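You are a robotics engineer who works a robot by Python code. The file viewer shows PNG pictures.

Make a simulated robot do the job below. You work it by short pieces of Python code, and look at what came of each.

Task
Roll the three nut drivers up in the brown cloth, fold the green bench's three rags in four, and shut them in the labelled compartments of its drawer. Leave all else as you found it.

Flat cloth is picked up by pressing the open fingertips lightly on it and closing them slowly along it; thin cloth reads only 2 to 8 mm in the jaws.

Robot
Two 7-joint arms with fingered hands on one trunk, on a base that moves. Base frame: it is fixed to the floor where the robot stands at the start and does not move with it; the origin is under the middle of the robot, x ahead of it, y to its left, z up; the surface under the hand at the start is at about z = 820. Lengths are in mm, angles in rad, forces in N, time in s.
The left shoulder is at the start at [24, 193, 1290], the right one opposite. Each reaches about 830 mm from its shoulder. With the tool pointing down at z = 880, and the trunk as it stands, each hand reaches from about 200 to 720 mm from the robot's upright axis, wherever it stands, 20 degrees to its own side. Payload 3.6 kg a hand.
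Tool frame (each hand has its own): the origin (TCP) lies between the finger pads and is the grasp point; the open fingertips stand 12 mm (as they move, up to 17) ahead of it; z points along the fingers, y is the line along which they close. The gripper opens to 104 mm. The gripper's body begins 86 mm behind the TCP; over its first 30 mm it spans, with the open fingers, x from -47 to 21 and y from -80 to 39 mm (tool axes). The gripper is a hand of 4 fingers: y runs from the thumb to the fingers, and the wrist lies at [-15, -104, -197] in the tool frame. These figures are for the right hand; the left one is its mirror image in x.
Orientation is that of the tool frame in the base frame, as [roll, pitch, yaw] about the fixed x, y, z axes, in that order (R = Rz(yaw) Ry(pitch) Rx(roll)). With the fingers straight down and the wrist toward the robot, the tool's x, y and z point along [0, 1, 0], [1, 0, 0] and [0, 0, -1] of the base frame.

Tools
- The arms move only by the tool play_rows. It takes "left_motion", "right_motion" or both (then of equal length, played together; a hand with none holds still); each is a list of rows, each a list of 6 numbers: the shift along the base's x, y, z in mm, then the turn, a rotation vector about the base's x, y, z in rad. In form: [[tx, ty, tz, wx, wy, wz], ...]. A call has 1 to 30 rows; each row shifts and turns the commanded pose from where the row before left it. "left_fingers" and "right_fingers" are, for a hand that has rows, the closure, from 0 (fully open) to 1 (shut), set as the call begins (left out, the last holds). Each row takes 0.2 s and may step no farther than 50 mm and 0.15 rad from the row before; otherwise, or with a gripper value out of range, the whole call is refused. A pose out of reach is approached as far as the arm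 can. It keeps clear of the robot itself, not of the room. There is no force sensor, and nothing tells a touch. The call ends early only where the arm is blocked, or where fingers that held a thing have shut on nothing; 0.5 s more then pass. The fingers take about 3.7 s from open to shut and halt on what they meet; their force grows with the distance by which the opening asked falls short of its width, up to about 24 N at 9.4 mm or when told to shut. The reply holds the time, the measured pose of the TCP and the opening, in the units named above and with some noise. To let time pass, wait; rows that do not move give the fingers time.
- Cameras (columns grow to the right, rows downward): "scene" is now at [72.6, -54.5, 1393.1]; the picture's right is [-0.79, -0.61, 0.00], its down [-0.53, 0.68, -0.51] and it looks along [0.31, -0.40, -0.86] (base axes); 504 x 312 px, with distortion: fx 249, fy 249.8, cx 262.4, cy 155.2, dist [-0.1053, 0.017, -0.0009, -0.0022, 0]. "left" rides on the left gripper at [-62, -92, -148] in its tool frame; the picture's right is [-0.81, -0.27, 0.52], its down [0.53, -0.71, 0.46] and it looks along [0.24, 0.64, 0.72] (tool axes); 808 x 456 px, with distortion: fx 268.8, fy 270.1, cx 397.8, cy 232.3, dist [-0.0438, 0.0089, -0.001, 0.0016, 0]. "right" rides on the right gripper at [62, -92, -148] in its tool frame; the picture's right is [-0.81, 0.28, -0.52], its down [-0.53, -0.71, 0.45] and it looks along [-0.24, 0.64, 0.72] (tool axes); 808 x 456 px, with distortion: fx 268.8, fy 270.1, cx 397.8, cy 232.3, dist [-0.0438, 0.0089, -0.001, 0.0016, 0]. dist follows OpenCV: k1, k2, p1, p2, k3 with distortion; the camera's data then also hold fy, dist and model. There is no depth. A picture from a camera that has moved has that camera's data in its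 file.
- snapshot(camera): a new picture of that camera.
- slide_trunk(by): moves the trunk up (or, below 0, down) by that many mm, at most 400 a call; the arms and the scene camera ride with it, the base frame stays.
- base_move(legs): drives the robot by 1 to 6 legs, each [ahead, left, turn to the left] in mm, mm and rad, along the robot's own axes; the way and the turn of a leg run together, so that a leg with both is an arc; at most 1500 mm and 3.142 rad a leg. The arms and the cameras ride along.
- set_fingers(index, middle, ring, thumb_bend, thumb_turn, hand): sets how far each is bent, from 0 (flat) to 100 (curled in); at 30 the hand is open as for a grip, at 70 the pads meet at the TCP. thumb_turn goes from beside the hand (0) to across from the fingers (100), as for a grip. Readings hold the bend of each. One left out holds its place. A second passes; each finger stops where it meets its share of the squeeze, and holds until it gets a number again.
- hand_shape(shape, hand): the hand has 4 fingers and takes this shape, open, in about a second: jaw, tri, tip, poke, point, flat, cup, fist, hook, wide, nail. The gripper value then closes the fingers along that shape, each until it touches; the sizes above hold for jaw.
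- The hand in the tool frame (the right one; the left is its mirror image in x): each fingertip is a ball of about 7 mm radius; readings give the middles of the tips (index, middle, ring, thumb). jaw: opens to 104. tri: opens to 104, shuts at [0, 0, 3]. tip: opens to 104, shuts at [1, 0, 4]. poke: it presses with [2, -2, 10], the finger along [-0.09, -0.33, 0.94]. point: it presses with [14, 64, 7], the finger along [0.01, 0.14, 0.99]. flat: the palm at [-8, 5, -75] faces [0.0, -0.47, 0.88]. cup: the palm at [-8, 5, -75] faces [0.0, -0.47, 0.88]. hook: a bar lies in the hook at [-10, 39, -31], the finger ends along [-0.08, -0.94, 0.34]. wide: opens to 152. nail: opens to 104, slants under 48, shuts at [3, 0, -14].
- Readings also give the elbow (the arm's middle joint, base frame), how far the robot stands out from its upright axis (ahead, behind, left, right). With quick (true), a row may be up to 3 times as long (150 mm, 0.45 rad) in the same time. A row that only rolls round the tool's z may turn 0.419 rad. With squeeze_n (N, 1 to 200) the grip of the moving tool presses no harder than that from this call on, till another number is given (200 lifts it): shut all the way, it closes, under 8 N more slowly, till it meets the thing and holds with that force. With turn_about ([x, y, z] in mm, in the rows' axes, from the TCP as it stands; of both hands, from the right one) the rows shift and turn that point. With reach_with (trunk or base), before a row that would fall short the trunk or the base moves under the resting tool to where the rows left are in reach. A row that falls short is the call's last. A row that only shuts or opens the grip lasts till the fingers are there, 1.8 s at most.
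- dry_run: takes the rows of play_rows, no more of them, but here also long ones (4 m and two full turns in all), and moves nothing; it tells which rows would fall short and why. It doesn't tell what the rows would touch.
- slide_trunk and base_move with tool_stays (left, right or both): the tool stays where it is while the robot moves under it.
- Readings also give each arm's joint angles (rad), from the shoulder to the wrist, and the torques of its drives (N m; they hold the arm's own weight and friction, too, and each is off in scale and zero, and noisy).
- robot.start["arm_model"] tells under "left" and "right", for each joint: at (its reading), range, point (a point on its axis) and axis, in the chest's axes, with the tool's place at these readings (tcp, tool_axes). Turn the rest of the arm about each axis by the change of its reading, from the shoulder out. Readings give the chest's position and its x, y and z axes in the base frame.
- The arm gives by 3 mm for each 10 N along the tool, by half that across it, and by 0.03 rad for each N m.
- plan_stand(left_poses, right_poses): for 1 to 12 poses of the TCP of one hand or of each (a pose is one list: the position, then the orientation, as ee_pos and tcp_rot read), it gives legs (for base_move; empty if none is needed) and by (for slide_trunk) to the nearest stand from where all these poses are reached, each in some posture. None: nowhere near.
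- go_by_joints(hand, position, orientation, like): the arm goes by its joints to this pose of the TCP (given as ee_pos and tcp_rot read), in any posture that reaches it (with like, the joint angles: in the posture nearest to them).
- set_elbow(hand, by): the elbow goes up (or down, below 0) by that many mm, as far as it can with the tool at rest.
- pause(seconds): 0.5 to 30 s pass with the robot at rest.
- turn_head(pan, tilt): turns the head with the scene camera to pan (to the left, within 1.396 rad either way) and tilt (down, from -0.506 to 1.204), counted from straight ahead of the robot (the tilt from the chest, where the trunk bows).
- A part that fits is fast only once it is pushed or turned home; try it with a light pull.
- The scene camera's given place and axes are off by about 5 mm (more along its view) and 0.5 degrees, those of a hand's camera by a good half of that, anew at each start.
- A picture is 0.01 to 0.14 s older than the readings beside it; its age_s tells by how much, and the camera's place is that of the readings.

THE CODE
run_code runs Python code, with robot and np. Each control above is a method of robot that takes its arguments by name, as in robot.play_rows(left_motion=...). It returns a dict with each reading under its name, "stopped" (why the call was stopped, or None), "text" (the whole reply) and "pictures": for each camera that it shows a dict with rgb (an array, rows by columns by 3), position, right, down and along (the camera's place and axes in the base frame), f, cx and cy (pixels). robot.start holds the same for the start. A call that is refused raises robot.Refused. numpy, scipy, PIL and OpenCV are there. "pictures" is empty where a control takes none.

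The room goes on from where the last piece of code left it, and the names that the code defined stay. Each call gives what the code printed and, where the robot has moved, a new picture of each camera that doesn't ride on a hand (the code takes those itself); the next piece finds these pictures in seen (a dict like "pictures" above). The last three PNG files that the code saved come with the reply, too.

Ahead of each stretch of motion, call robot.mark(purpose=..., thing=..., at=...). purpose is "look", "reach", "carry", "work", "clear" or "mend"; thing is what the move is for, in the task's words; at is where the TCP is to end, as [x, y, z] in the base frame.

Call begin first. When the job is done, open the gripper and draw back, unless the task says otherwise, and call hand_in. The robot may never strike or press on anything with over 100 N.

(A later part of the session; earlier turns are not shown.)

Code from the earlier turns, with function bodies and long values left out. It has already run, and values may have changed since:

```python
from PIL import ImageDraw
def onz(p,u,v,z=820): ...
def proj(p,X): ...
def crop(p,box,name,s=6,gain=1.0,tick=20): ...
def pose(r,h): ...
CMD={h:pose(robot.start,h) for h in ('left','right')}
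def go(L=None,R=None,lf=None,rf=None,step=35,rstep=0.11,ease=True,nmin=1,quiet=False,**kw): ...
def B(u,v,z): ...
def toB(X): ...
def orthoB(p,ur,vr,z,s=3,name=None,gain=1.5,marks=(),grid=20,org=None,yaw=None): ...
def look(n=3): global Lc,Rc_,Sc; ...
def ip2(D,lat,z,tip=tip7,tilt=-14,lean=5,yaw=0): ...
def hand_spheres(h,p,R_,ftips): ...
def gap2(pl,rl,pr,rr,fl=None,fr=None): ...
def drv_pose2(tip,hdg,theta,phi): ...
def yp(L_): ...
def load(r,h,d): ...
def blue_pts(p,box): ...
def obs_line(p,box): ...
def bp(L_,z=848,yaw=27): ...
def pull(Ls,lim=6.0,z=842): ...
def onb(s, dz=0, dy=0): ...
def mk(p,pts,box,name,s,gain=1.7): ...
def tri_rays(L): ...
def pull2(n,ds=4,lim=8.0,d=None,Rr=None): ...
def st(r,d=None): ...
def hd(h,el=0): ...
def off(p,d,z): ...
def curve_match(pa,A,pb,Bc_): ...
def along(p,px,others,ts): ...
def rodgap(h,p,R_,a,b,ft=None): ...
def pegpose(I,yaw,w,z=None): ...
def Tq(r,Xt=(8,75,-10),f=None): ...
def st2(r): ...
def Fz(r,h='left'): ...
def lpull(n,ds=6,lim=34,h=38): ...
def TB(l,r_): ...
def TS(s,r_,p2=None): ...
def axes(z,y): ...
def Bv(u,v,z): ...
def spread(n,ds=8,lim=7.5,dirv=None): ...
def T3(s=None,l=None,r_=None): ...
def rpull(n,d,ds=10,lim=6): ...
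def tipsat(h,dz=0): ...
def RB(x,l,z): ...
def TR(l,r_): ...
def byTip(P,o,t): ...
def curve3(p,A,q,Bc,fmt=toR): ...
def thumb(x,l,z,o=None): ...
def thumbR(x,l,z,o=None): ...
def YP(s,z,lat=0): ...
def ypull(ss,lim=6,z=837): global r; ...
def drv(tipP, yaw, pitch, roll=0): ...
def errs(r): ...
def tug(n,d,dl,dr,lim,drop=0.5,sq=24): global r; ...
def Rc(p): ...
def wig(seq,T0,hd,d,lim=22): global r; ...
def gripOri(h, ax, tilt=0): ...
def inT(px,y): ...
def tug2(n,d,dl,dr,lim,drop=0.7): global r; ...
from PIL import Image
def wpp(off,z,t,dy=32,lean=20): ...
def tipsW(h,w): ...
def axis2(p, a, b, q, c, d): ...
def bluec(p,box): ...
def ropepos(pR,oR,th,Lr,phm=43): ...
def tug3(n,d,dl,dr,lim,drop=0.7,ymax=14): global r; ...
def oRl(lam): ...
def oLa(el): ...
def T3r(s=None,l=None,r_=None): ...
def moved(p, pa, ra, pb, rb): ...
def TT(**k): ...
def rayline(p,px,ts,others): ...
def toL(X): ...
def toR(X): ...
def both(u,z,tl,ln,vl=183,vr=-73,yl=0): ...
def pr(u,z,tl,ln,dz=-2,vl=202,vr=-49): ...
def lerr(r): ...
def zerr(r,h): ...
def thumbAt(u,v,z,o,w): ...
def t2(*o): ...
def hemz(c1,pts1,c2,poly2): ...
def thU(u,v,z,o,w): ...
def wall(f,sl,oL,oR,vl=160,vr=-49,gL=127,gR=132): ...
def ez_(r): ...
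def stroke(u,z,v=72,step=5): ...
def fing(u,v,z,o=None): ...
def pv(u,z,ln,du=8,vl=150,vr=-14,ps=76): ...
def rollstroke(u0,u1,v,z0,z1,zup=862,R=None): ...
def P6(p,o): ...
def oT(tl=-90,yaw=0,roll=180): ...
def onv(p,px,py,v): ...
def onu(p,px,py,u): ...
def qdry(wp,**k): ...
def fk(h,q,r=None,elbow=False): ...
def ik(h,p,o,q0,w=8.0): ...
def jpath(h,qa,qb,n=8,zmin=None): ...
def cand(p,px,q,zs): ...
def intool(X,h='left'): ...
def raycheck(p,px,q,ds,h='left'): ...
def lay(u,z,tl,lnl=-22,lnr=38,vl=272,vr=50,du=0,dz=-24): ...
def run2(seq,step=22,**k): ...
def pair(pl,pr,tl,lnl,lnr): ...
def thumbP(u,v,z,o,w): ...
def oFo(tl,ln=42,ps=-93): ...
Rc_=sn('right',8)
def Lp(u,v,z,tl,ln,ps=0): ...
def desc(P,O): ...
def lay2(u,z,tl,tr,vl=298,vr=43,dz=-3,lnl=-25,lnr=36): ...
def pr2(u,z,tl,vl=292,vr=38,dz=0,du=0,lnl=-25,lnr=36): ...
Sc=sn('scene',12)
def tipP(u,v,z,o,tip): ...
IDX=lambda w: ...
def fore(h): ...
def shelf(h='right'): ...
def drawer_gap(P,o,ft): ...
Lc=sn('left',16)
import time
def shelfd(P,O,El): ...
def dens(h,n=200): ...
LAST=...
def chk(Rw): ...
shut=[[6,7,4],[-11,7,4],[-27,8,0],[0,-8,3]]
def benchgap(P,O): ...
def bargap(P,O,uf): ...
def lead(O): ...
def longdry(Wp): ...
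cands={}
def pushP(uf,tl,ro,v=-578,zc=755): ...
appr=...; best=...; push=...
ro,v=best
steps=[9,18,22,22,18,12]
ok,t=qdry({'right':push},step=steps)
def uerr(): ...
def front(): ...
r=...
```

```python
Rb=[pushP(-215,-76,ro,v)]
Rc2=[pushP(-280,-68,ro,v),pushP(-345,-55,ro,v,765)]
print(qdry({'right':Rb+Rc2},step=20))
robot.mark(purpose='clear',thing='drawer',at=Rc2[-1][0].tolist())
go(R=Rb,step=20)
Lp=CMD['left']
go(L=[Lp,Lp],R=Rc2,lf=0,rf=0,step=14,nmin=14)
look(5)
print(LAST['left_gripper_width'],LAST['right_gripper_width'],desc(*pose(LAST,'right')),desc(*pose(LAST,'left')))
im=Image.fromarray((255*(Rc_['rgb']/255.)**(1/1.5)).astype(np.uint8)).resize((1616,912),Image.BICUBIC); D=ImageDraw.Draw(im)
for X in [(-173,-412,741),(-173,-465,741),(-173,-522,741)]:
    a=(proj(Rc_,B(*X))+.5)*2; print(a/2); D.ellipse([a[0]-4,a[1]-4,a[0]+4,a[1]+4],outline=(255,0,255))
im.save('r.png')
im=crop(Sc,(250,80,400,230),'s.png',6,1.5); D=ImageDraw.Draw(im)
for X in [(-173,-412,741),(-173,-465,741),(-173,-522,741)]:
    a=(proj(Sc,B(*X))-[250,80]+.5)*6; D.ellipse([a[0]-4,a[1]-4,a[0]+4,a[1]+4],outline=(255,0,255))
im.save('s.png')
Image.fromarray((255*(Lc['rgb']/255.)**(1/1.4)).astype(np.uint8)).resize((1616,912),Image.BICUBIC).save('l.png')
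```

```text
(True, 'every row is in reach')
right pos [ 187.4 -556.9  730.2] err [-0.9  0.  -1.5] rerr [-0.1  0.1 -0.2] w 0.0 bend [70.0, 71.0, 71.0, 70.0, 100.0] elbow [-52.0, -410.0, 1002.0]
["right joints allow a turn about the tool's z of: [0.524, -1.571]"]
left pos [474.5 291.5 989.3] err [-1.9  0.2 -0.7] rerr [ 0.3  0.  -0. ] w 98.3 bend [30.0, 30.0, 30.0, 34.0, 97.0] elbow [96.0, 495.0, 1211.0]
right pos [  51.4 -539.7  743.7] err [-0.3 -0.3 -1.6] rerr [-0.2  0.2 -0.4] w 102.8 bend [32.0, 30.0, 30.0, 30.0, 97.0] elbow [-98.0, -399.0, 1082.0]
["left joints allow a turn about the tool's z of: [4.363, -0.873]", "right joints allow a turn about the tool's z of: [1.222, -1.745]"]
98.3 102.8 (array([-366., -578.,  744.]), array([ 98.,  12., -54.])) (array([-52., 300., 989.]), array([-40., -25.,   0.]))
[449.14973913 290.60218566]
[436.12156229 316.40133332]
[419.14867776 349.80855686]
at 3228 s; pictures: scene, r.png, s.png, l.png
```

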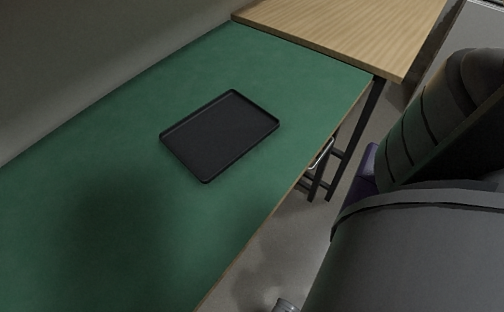

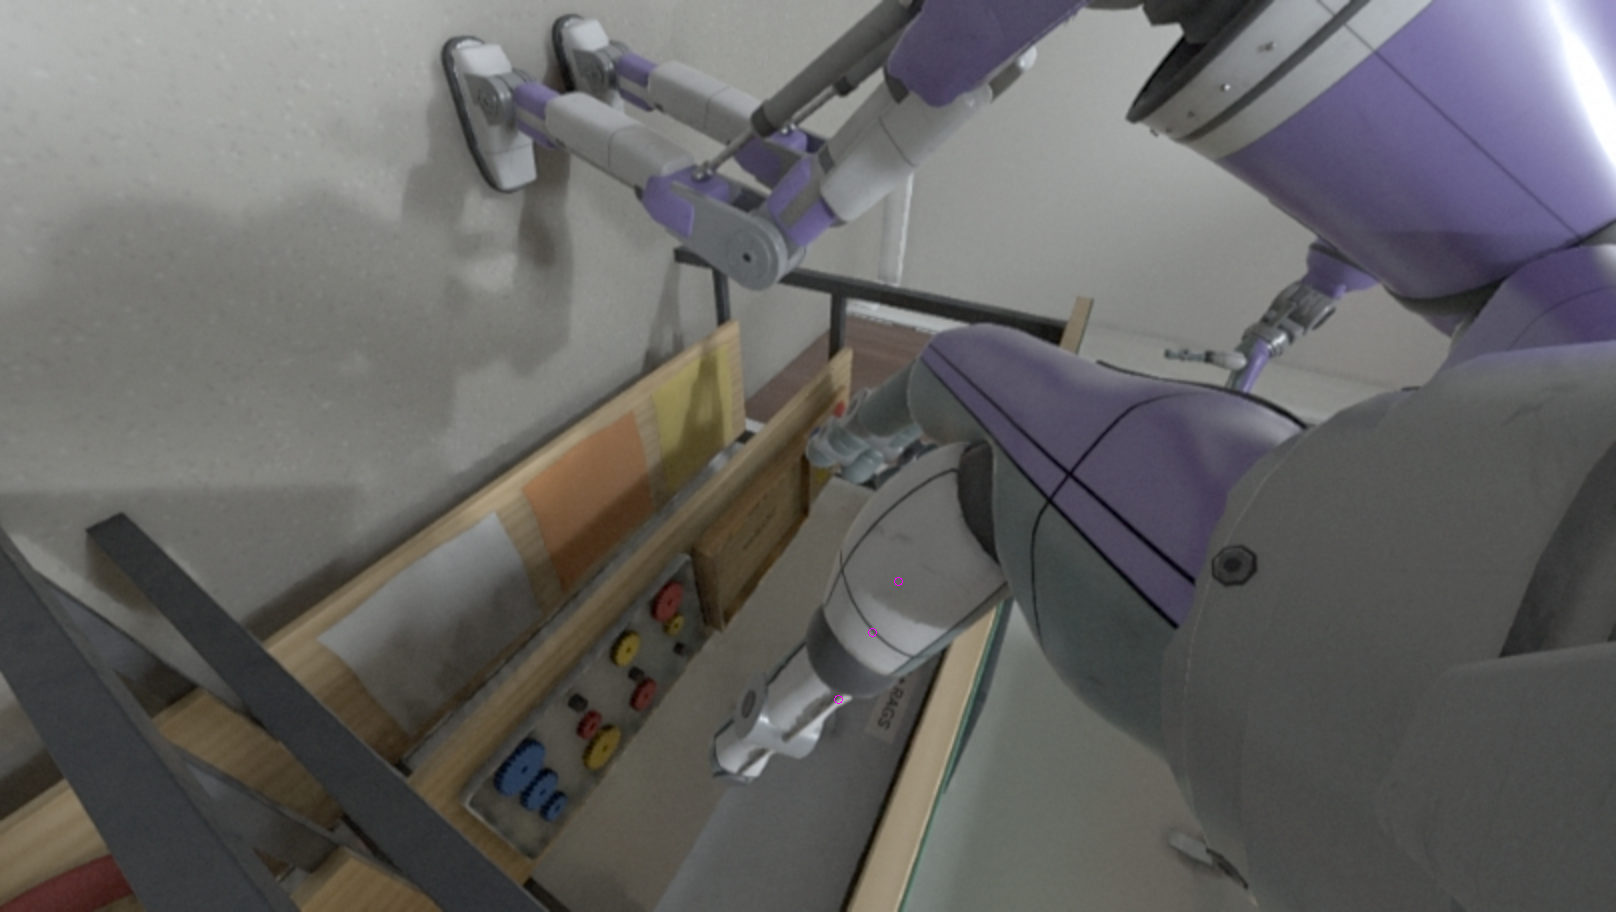

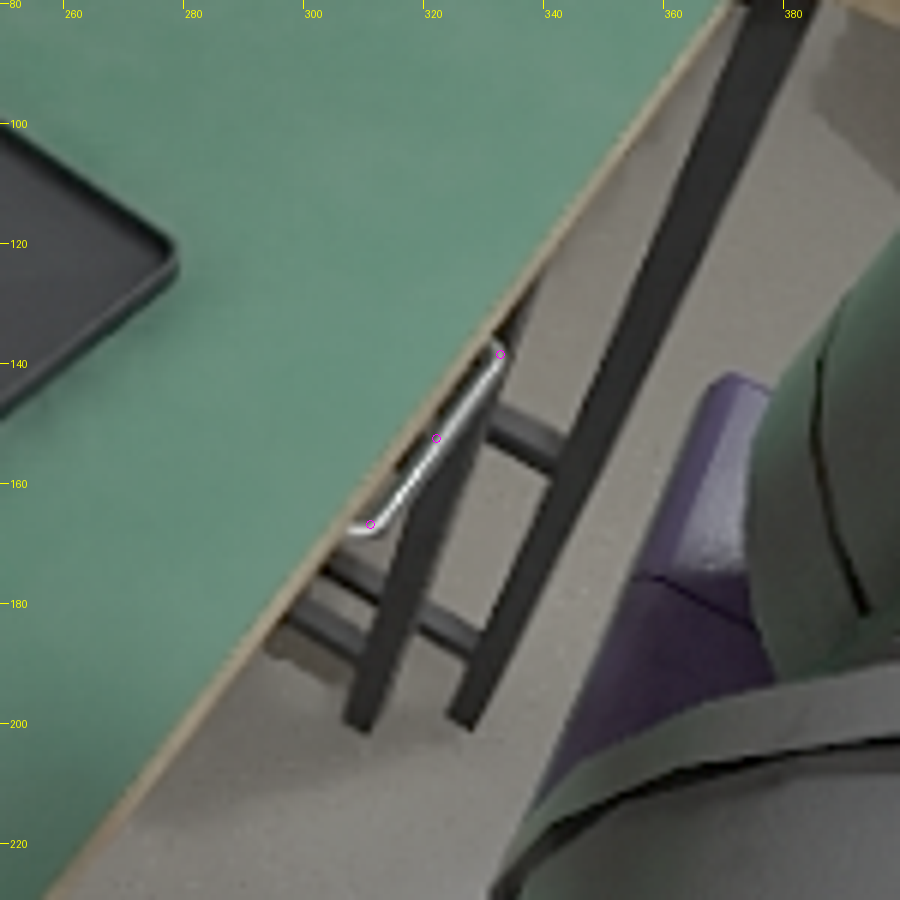

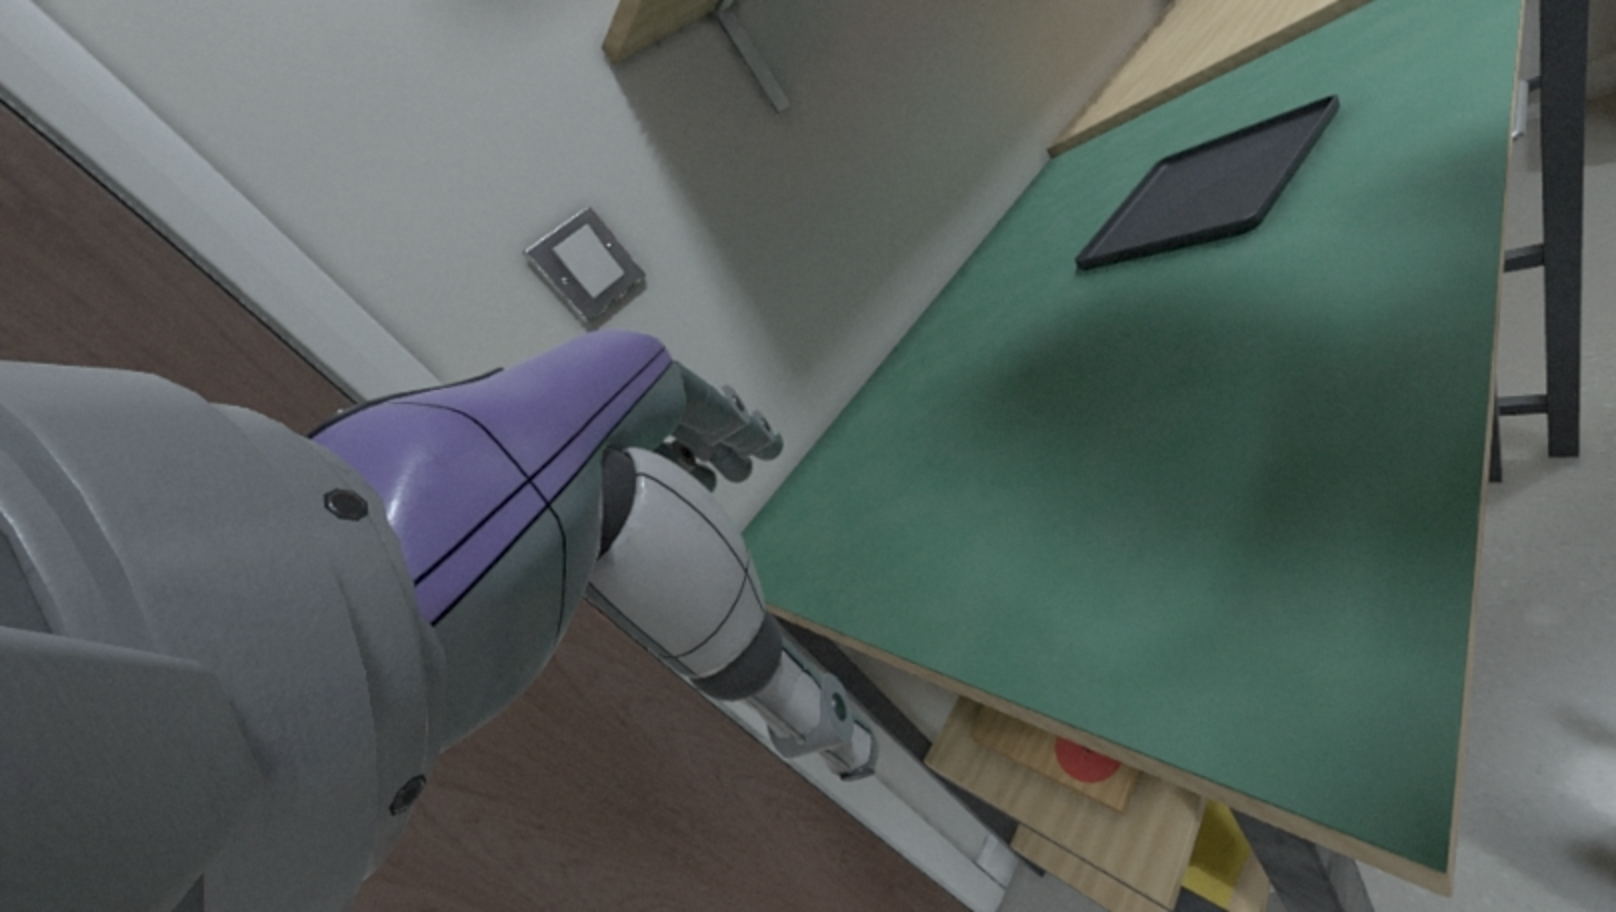

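```python
S0=robot.start['pictures']['scene']
a=orthoB(S0,(-260,380),(-760,280),825,1,None); b=orthoB(Sc,(-260,380),(-760,280),825,1,None)
I=Image.new('RGB',(a.width,a.height*2)); I.paste(a,(0,0)); I.paste(b,(0,a.height)); I.save('cmp.png')
Image.fromarray(S0['rgb']).resize((1008,624),Image.BICUBIC).save('s0.png')
print(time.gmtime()[3:5])
```

```text
(21, 12)
at 3228 s; pictures: cmp.png, s0.png
```

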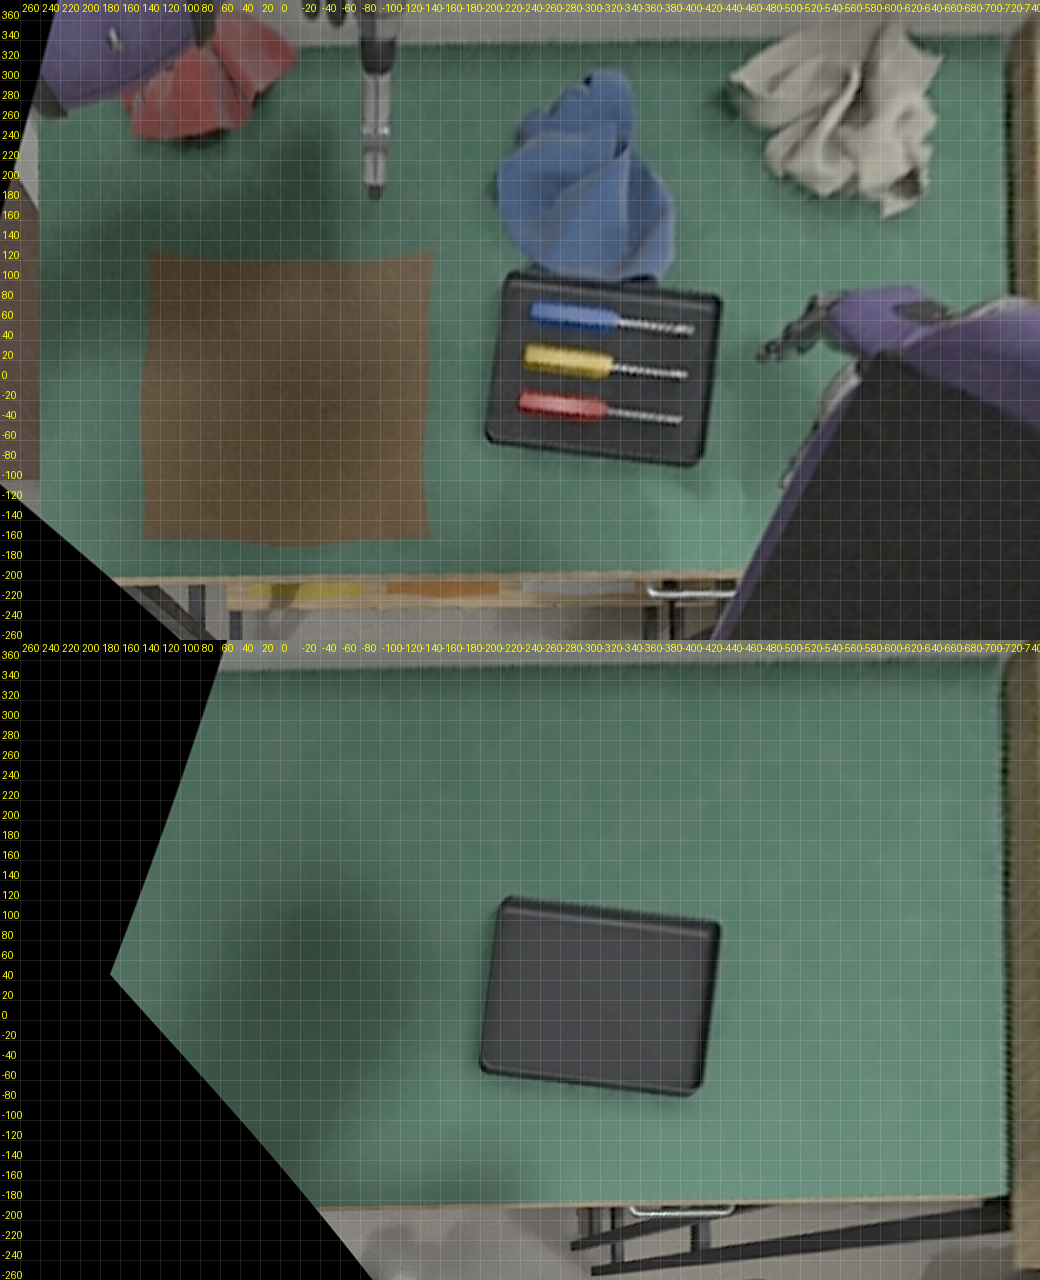

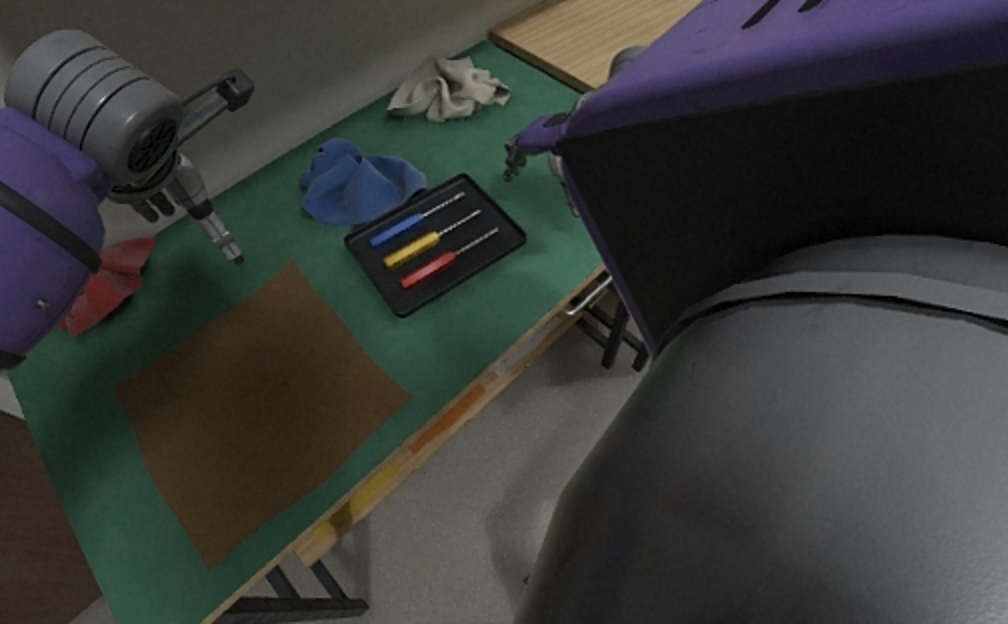

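Request:
hand_in()

```text
Handed in.
```

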